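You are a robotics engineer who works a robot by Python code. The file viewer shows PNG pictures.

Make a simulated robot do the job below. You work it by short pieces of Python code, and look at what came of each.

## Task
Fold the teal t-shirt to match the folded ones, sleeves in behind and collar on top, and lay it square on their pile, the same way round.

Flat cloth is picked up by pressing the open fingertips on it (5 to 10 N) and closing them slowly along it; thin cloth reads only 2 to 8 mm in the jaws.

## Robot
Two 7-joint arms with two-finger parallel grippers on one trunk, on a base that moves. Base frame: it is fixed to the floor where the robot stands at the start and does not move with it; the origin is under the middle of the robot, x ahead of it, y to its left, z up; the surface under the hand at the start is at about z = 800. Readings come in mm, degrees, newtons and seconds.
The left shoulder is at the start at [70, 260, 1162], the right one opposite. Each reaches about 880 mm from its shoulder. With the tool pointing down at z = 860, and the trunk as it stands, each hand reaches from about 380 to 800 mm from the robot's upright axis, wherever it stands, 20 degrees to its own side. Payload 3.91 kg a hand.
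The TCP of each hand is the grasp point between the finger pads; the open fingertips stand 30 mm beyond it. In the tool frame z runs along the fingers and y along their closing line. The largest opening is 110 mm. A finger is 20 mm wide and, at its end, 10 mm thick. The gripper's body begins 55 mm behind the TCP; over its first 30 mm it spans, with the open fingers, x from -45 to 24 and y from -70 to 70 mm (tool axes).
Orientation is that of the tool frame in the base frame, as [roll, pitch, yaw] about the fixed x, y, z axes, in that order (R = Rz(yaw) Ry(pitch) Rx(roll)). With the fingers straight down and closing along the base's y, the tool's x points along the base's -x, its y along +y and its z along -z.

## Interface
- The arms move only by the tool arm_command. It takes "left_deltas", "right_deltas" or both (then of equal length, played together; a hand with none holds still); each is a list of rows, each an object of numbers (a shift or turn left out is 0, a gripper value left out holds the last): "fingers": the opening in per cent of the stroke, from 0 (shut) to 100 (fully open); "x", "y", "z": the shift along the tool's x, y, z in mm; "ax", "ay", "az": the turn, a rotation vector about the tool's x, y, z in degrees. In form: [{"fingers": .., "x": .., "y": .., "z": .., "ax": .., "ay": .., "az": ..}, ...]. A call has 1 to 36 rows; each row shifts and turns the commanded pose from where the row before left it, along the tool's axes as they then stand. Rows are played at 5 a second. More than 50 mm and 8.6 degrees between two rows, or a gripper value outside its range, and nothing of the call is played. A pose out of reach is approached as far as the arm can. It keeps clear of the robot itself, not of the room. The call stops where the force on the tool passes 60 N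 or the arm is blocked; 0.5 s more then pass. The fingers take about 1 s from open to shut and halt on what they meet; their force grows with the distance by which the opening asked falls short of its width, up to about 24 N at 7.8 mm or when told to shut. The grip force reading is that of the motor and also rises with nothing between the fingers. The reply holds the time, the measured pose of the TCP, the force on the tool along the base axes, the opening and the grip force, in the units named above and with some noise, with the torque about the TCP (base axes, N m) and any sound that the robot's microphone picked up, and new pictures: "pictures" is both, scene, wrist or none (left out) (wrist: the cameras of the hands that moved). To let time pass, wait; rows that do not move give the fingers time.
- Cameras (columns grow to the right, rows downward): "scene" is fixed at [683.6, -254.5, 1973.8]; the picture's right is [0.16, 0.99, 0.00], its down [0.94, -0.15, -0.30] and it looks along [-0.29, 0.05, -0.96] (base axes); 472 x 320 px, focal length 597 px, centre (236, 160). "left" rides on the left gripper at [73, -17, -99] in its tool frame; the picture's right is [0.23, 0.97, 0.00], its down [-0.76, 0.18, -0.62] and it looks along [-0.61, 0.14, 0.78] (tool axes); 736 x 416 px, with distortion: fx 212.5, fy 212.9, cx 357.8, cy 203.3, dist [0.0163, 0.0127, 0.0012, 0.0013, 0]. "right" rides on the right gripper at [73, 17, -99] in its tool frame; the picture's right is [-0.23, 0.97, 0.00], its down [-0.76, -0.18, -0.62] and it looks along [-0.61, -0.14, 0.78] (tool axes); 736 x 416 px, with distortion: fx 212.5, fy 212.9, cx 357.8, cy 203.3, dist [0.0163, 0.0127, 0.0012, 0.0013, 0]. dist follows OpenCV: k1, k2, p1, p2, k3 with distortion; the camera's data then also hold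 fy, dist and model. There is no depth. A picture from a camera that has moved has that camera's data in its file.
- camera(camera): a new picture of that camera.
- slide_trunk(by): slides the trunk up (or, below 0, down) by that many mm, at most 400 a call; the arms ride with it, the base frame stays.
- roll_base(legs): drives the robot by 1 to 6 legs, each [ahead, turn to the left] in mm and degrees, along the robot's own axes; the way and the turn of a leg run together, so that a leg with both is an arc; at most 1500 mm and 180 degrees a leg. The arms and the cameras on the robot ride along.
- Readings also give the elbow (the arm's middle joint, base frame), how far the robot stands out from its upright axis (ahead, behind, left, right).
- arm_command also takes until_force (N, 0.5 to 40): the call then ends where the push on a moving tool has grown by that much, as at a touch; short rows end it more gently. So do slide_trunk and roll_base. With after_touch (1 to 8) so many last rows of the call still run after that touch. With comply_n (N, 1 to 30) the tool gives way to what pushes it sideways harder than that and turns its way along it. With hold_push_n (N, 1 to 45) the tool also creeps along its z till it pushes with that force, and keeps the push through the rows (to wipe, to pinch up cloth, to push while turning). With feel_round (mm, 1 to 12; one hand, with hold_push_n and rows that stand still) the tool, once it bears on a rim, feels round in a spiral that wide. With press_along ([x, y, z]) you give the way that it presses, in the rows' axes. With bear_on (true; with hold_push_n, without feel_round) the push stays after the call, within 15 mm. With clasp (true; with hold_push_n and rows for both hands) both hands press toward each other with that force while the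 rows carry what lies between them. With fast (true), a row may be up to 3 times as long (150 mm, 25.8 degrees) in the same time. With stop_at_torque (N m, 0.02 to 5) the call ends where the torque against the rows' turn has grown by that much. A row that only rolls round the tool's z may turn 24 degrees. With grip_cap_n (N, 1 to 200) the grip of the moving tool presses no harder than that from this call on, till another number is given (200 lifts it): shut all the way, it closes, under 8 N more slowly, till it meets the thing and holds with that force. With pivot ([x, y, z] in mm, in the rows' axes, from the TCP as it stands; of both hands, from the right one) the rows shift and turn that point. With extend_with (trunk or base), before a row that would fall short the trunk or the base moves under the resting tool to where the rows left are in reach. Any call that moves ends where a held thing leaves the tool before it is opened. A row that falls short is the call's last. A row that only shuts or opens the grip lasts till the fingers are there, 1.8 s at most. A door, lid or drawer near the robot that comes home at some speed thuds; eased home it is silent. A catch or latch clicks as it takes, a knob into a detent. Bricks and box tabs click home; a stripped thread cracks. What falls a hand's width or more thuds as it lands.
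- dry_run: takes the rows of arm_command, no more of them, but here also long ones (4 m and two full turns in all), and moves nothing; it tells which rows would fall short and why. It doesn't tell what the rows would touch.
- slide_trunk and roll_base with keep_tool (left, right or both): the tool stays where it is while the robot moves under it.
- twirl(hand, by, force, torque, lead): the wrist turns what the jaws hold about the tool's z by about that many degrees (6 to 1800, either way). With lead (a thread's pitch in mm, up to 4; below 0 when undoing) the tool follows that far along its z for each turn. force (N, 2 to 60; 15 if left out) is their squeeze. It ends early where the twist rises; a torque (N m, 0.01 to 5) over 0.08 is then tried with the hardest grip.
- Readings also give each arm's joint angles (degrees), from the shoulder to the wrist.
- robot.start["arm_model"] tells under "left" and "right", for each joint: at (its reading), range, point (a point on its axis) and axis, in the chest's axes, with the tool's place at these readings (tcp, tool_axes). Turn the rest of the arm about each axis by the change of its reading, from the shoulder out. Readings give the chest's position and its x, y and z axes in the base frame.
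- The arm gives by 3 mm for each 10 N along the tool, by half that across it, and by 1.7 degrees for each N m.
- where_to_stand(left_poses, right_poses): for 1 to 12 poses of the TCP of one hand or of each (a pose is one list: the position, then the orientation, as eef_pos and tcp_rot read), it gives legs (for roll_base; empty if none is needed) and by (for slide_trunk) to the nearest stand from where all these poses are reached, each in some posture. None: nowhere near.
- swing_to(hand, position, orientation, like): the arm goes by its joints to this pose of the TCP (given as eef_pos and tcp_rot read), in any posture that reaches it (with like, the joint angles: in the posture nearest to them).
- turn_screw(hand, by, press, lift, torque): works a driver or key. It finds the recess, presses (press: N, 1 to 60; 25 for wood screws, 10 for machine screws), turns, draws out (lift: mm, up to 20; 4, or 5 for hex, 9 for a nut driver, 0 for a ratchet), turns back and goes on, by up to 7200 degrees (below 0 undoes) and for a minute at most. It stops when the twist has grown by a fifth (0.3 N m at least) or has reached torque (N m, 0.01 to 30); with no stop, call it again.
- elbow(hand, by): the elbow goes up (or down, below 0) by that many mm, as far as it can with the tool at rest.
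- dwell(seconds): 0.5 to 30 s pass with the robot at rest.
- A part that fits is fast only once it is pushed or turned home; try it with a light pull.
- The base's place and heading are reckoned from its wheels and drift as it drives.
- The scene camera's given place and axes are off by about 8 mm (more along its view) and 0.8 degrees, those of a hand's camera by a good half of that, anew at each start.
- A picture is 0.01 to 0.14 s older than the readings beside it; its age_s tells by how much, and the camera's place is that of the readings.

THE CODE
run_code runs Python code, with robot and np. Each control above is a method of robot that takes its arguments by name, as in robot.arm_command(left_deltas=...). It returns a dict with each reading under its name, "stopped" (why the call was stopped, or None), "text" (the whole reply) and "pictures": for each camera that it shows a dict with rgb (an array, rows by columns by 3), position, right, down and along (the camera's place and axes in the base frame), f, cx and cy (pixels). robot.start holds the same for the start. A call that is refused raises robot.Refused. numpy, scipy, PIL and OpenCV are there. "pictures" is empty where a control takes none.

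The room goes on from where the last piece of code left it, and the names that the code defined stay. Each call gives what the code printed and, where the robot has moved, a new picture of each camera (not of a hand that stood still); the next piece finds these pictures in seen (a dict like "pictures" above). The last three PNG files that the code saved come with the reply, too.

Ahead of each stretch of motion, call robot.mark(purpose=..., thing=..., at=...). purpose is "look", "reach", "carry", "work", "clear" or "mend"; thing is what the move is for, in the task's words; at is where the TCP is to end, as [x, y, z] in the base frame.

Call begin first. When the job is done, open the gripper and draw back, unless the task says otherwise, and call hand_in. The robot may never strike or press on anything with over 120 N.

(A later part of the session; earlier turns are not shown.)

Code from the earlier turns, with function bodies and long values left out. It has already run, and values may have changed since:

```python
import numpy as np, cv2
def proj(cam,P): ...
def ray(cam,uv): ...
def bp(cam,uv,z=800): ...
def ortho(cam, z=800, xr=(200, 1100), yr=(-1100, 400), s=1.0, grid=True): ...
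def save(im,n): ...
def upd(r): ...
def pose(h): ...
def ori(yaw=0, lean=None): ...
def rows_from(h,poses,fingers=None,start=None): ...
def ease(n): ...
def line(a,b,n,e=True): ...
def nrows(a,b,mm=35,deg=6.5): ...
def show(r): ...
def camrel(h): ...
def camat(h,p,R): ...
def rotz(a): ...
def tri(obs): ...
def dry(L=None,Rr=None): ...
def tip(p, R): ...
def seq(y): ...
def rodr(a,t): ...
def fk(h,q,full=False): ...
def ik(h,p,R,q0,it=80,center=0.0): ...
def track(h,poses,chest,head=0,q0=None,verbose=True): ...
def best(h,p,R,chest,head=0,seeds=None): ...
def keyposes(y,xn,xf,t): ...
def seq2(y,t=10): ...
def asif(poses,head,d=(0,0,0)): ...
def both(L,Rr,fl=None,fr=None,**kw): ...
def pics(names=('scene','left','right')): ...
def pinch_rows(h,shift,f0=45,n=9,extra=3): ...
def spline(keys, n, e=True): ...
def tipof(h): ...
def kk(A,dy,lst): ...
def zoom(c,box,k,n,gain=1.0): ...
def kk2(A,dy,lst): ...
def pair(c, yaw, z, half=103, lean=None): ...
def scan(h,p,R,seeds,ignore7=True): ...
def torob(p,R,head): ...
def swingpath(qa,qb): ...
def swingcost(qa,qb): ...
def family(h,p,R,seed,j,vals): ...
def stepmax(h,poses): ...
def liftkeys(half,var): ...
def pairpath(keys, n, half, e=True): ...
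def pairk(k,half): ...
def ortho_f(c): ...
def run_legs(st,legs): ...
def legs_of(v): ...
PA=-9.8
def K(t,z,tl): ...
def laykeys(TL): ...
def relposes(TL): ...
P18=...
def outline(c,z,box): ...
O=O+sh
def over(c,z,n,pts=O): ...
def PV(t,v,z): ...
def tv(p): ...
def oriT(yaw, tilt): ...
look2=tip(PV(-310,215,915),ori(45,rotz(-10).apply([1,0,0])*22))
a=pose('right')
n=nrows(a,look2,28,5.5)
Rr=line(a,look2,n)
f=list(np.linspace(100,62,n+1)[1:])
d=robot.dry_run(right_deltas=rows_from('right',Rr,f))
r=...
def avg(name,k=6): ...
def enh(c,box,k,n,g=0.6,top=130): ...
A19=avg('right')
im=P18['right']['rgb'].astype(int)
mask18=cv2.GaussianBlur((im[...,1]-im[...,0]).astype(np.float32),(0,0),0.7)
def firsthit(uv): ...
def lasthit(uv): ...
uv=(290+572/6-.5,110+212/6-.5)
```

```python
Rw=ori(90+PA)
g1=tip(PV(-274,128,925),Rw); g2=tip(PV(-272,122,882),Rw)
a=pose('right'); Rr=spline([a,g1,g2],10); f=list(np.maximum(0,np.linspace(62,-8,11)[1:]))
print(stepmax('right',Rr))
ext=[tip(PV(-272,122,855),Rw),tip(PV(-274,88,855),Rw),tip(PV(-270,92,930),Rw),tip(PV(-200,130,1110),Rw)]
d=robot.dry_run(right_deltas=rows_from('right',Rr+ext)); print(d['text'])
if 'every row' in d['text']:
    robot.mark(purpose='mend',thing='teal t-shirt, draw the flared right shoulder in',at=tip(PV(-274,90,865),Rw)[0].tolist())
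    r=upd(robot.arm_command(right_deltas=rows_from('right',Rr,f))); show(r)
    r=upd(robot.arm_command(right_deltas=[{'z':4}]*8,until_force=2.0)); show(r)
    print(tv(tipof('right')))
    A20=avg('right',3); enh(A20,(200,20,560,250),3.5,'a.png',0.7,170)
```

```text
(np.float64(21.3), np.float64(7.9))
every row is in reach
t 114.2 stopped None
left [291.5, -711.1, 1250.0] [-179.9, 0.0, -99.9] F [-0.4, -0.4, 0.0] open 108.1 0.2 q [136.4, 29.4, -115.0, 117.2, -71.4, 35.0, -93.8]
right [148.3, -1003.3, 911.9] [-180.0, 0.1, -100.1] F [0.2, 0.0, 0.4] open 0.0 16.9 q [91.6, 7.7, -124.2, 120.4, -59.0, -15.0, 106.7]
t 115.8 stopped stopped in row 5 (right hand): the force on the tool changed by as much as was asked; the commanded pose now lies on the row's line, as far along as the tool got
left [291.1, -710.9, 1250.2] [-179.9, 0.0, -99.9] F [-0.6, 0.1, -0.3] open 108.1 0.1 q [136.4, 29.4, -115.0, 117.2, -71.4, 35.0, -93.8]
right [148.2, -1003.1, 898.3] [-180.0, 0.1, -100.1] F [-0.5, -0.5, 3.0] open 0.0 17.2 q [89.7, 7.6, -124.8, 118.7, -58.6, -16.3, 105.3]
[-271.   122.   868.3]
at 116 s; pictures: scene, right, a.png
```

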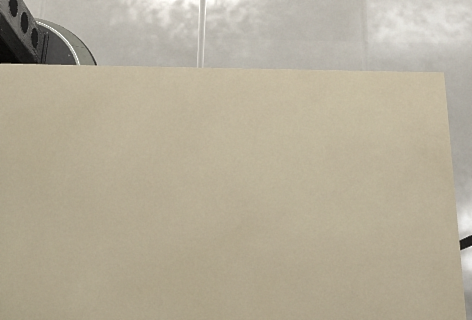

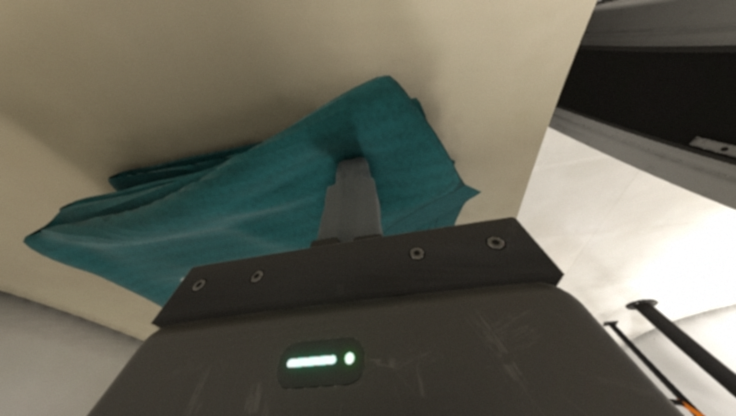

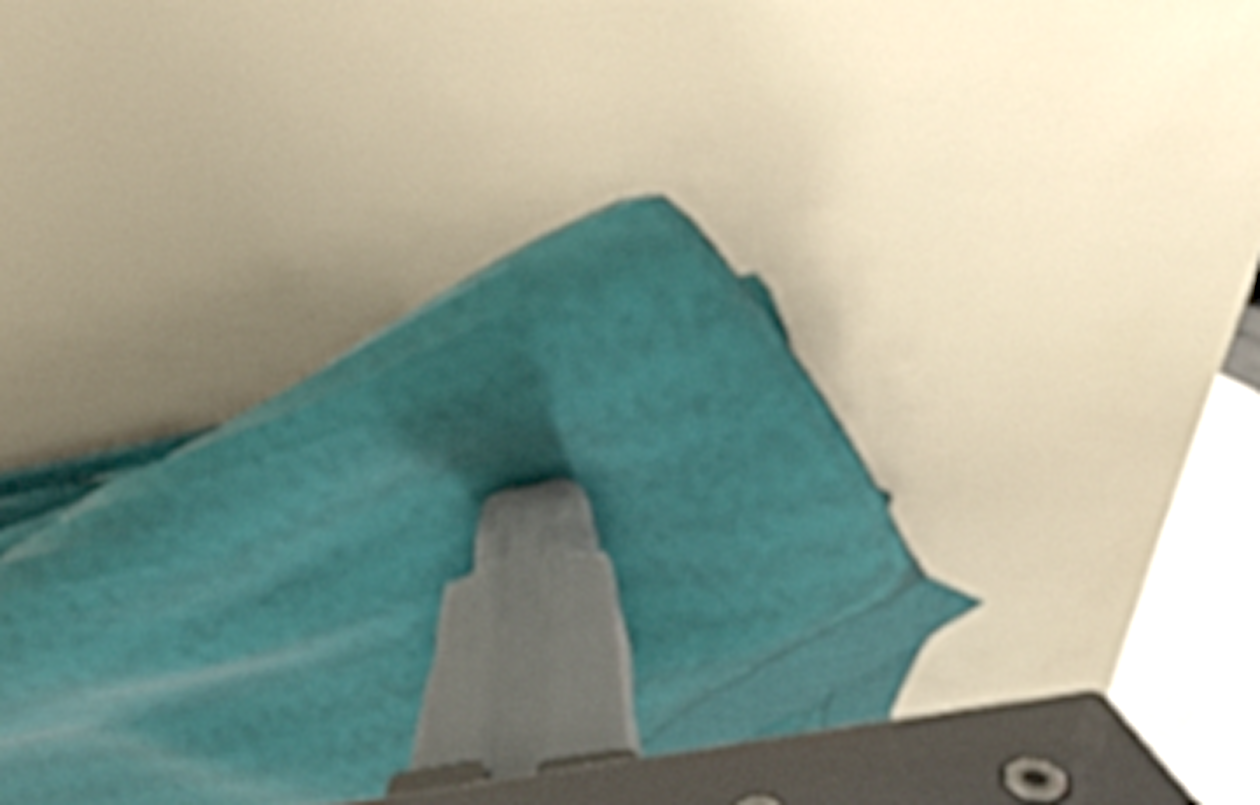

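```python
r=upd(robot.arm_command(right_deltas=[{'x':-3.2}]*10,hold_push_n=3)); show(r); print(tv(tipof('right')))
A21=avg('right',3); enh(A21,(100,20,560,300),2.8,'a.png',0.7,170)
over(A21,868,'b.png')
```

```text
t 118.3 stopped None
left [291.0, -711.0, 1250.4] [-179.9, 0.0, -99.9] F [-0.4, 0.1, -0.1] open 108.1 0.0 q [136.4, 29.4, -115.0, 117.2, -71.4, 35.0, -93.8]
right [153.7, -972.0, 898.0] [-179.9, 0.0, -100.1] F [-0.3, -1.8, 2.8] open 0.0 16.6 q [89.0, 3.0, -123.1, 115.6, -59.9, -14.6, 107.5]
[-270.8   90.4  868. ]
at 118 s; pictures: scene, right, a.png, b.png
```

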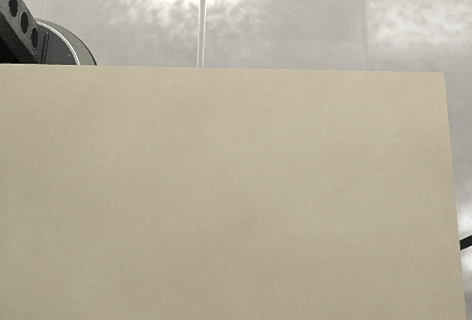

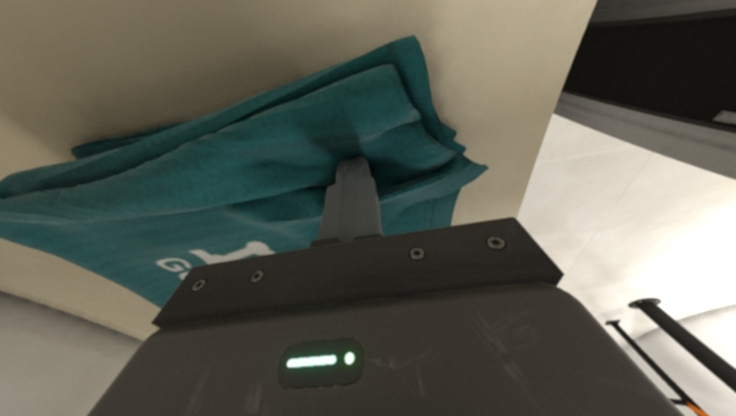

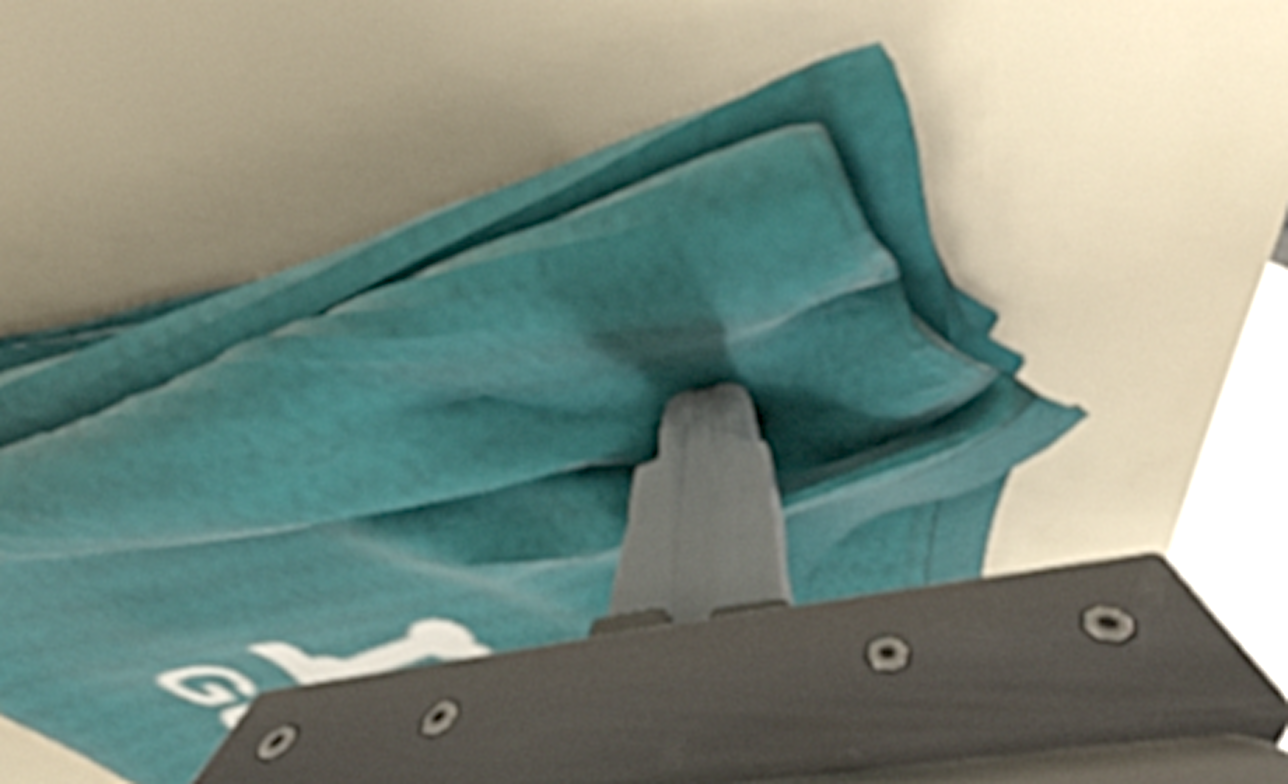

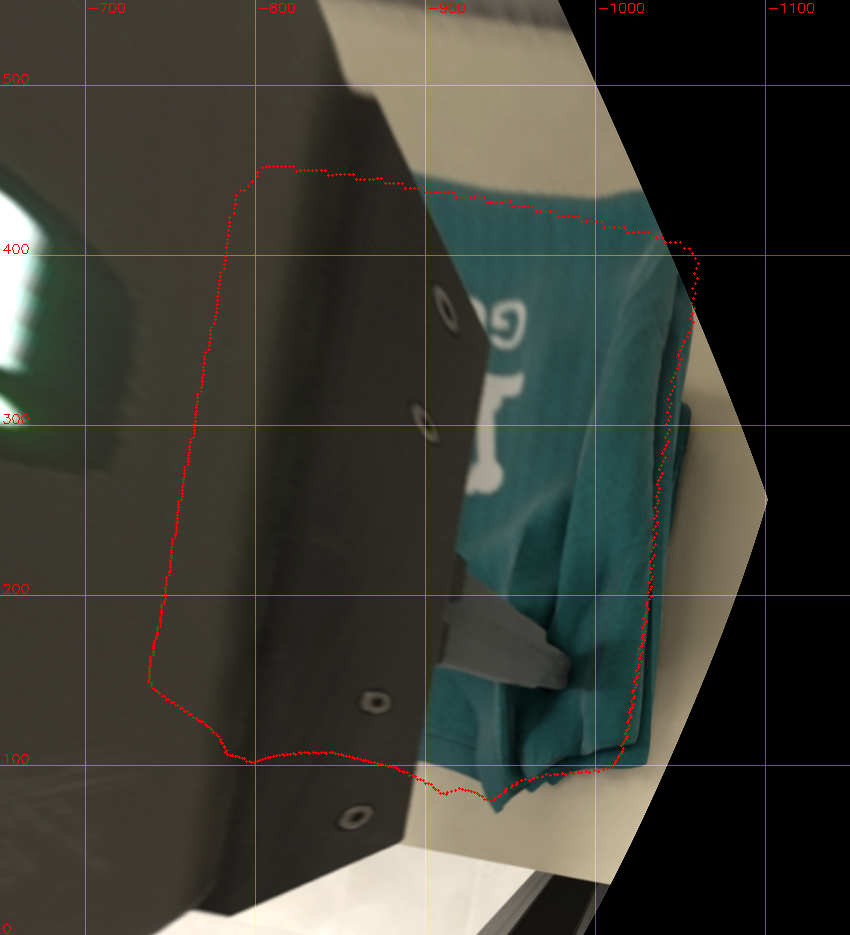

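```python
a=pose('right'); gr=tip(PV(-190,125,1110),Rw)
Rr=spline([a,tip(PV(-271,91,895),Rw),tip(PV(-268,94,940),Rw),gr],12); f=[0,0,0,0]+list(np.linspace(0,100,8)[1:])+[100]
d=robot.dry_run(right_deltas=rows_from('right',Rr,f)); print(d['text'],stepmax('right',Rr))
if 'every row' in d['text']:
    robot.mark(purpose='clear',thing='folded teal t-shirt on the pile',at=gr[0].tolist())
    r=upd(robot.arm_command(right_deltas=rows_from('right',Rr,f))); show(r)
    A22=avg('right',5); B22=avg('left',3)
    enh(A22,(220,10,520,250),4,'a.png',0.8,170); over(A22,868,'b.png'); over(B22,868,'c.png')
```

```text
every row is in reach (np.float64(27.0), np.float64(0.2))
t 121.5 stopped None
left [291.2, -710.9, 1250.4] [-179.9, 0.0, -99.9] F [-0.3, 0.3, 0.2] open 108.1 0.1 q [136.3, 29.4, -115.0, 117.3, -71.3, 34.9, -93.7]
right [227.1, -1020.1, 1139.9] [-179.9, 0.1, -99.6] F [0.1, -0.1, 0.1] open 109.7 0.1 q [118.2, 15.0, -109.1, 116.2, -67.7, 19.4, 98.6]
at 121 s; pictures: scene, right, a.png, b.png, c.png
```

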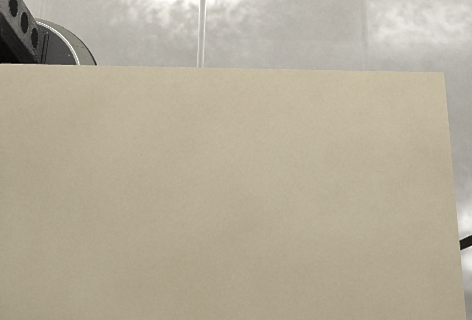

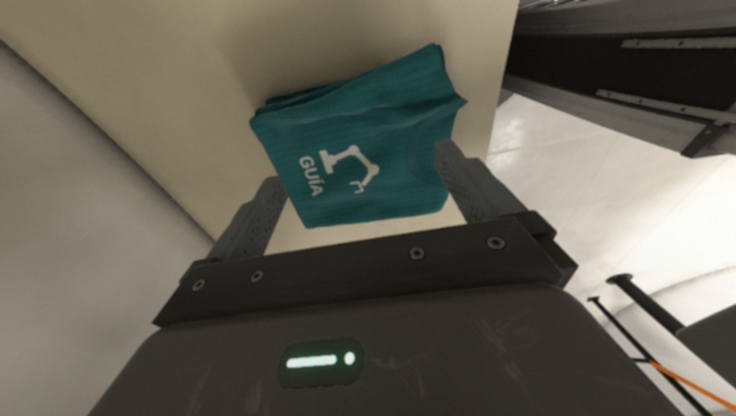

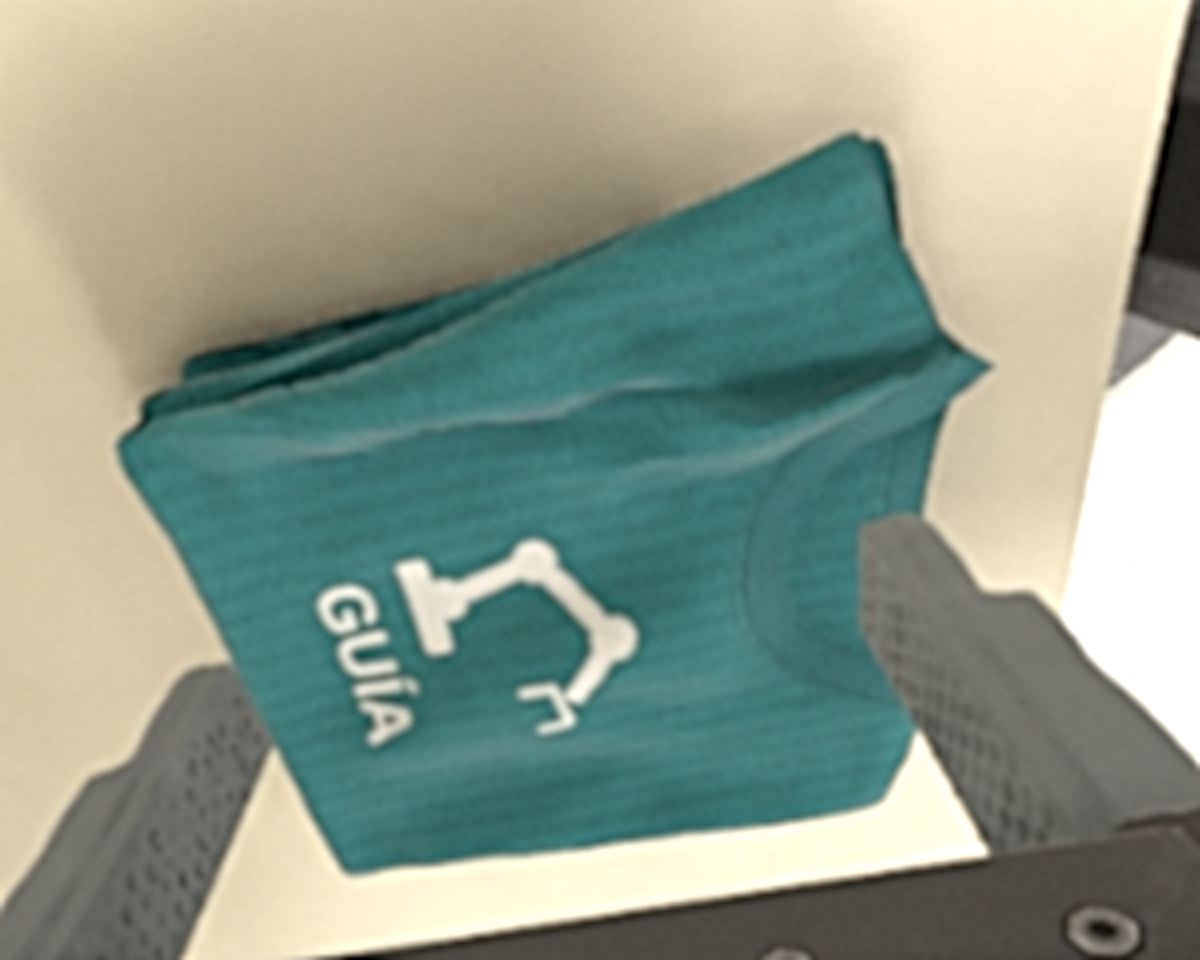

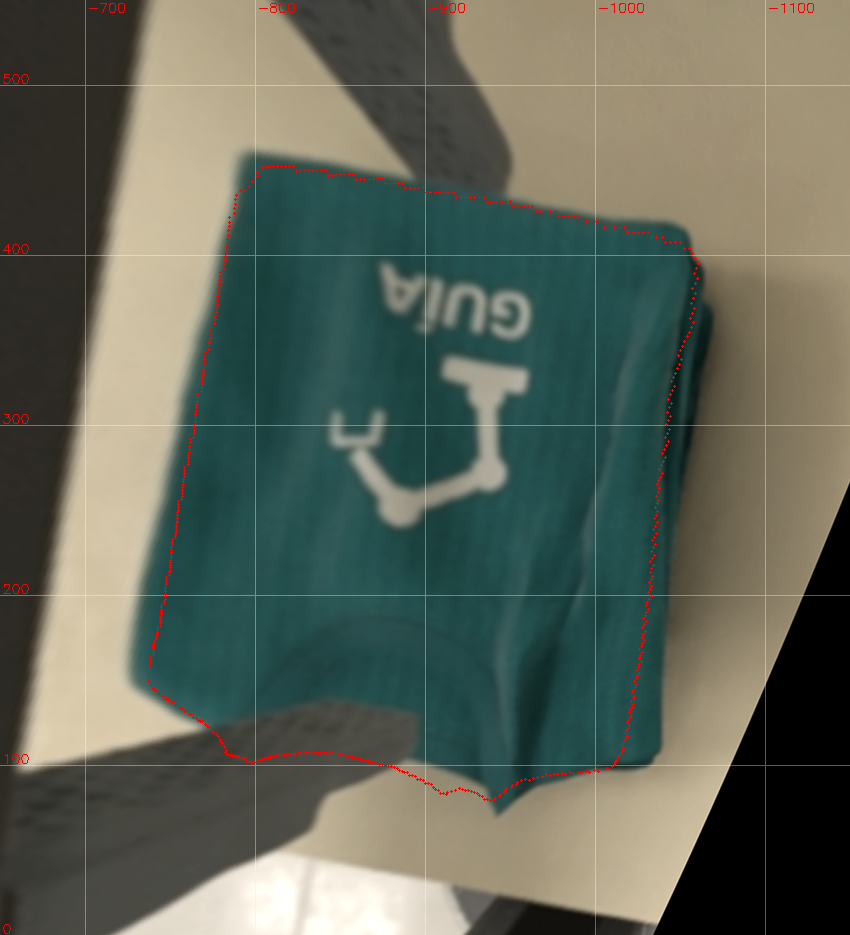

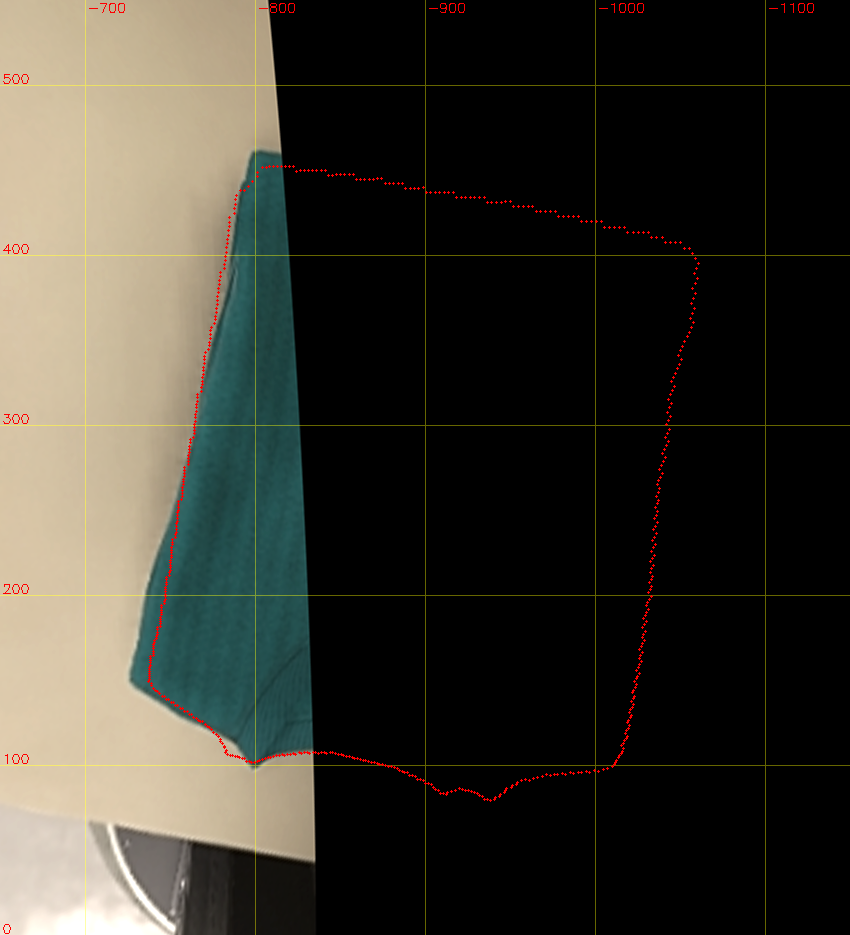

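```python
r=upd(robot.dwell(seconds=4)); show(r)
A23=avg('right',5)
def ext(c,z):
    im=c['rgb'].astype(int); m=((im[...,1]-im[...,0]>18)&(im[...,2]-im[...,0]>15)).astype(np.uint8); m[235:]=0; m[:,:230]=0; m[:,480:]=0
    k=max(cv2.findContours(m,cv2.RETR_EXTERNAL,cv2.CHAIN_APPROX_NONE)[0],key=cv2.contourArea)[:,0]
    T=np.array([tv(bp(c,tuple(p),z)) for p in k]); return T[:,0].min(),T[:,0].max(),T[:,1].min(),T[:,1].max()
print('before wait',ext(A22,868),'after',ext(A23,868),'before mend',ext(P18['right'],868))
T=np.array([tv(p) for p in O]); print('pile',T[:,0].min(),T[:,0].max(),T[:,1].min(),T[:,1].max())
print('max change',np.abs(cv2.GaussianBlur(A23['f32']-A22['f32'],(0,0),1))[30:230,240:470].max())
over(A23,868,'a.png')
```

```text
t 125.5 stopped None
left [291.2, -710.9, 1250.3] [-179.9, 0.0, -99.9] F [-0.3, 0.3, 0.2] open 108.1 0.1 q [136.3, 29.4, -115.0, 117.3, -71.3, 34.9, -93.7]
right [227.0, -1020.0, 1139.7] [-179.9, 0.1, -99.6] F [0.1, -0.2, 0.2] open 109.7 0.0 q [118.2, 15.0, -109.1, 116.3, -67.7, 19.4, 98.7]
before wait (np.float64(-352.4), np.float64(0.8), np.float64(-151.0), np.float64(161.8)) after (np.float64(-353.7), np.float64(0.7), np.float64(-151.2), np.float64(161.8)) before mend (np.float64(-351.1), np.float64(0.2), np.float64(-149.9), np.float64(174.8))
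pile -352.0 -0.6 -141.3 143.7
max change 6.83072060453752
at 125 s; pictures: scene, a.png
```

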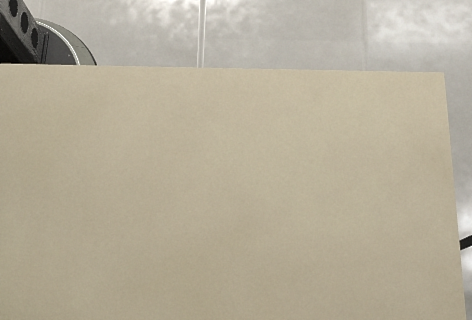

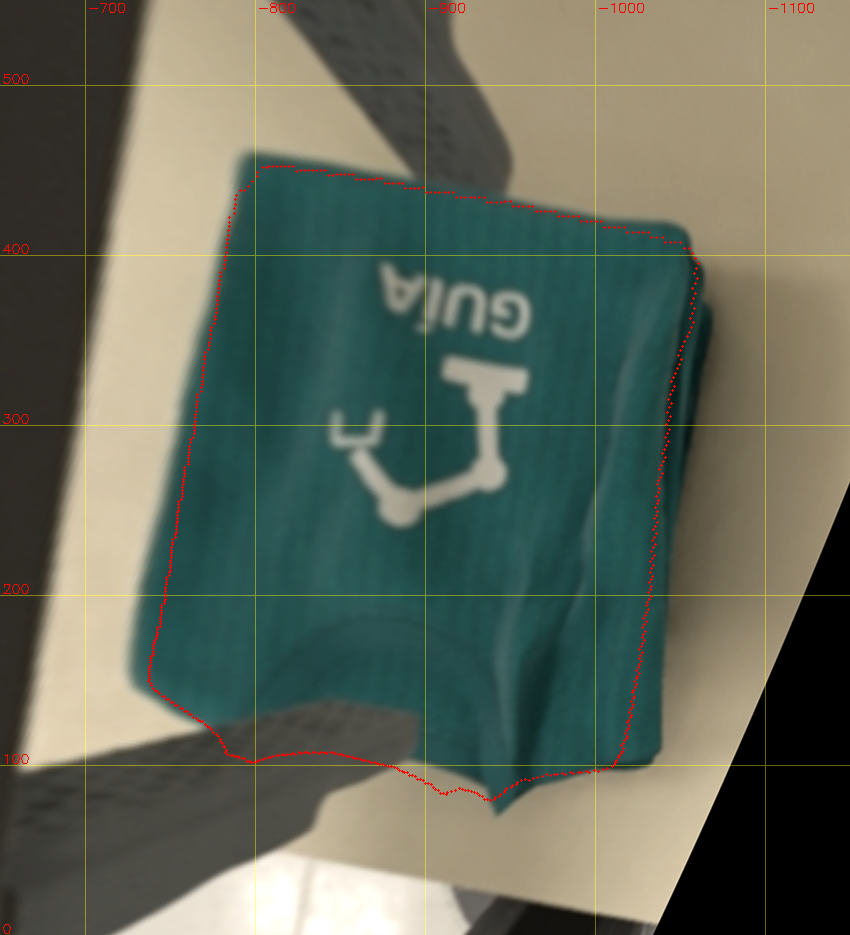

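Request:
hand_in()

```text
Handed in.
```

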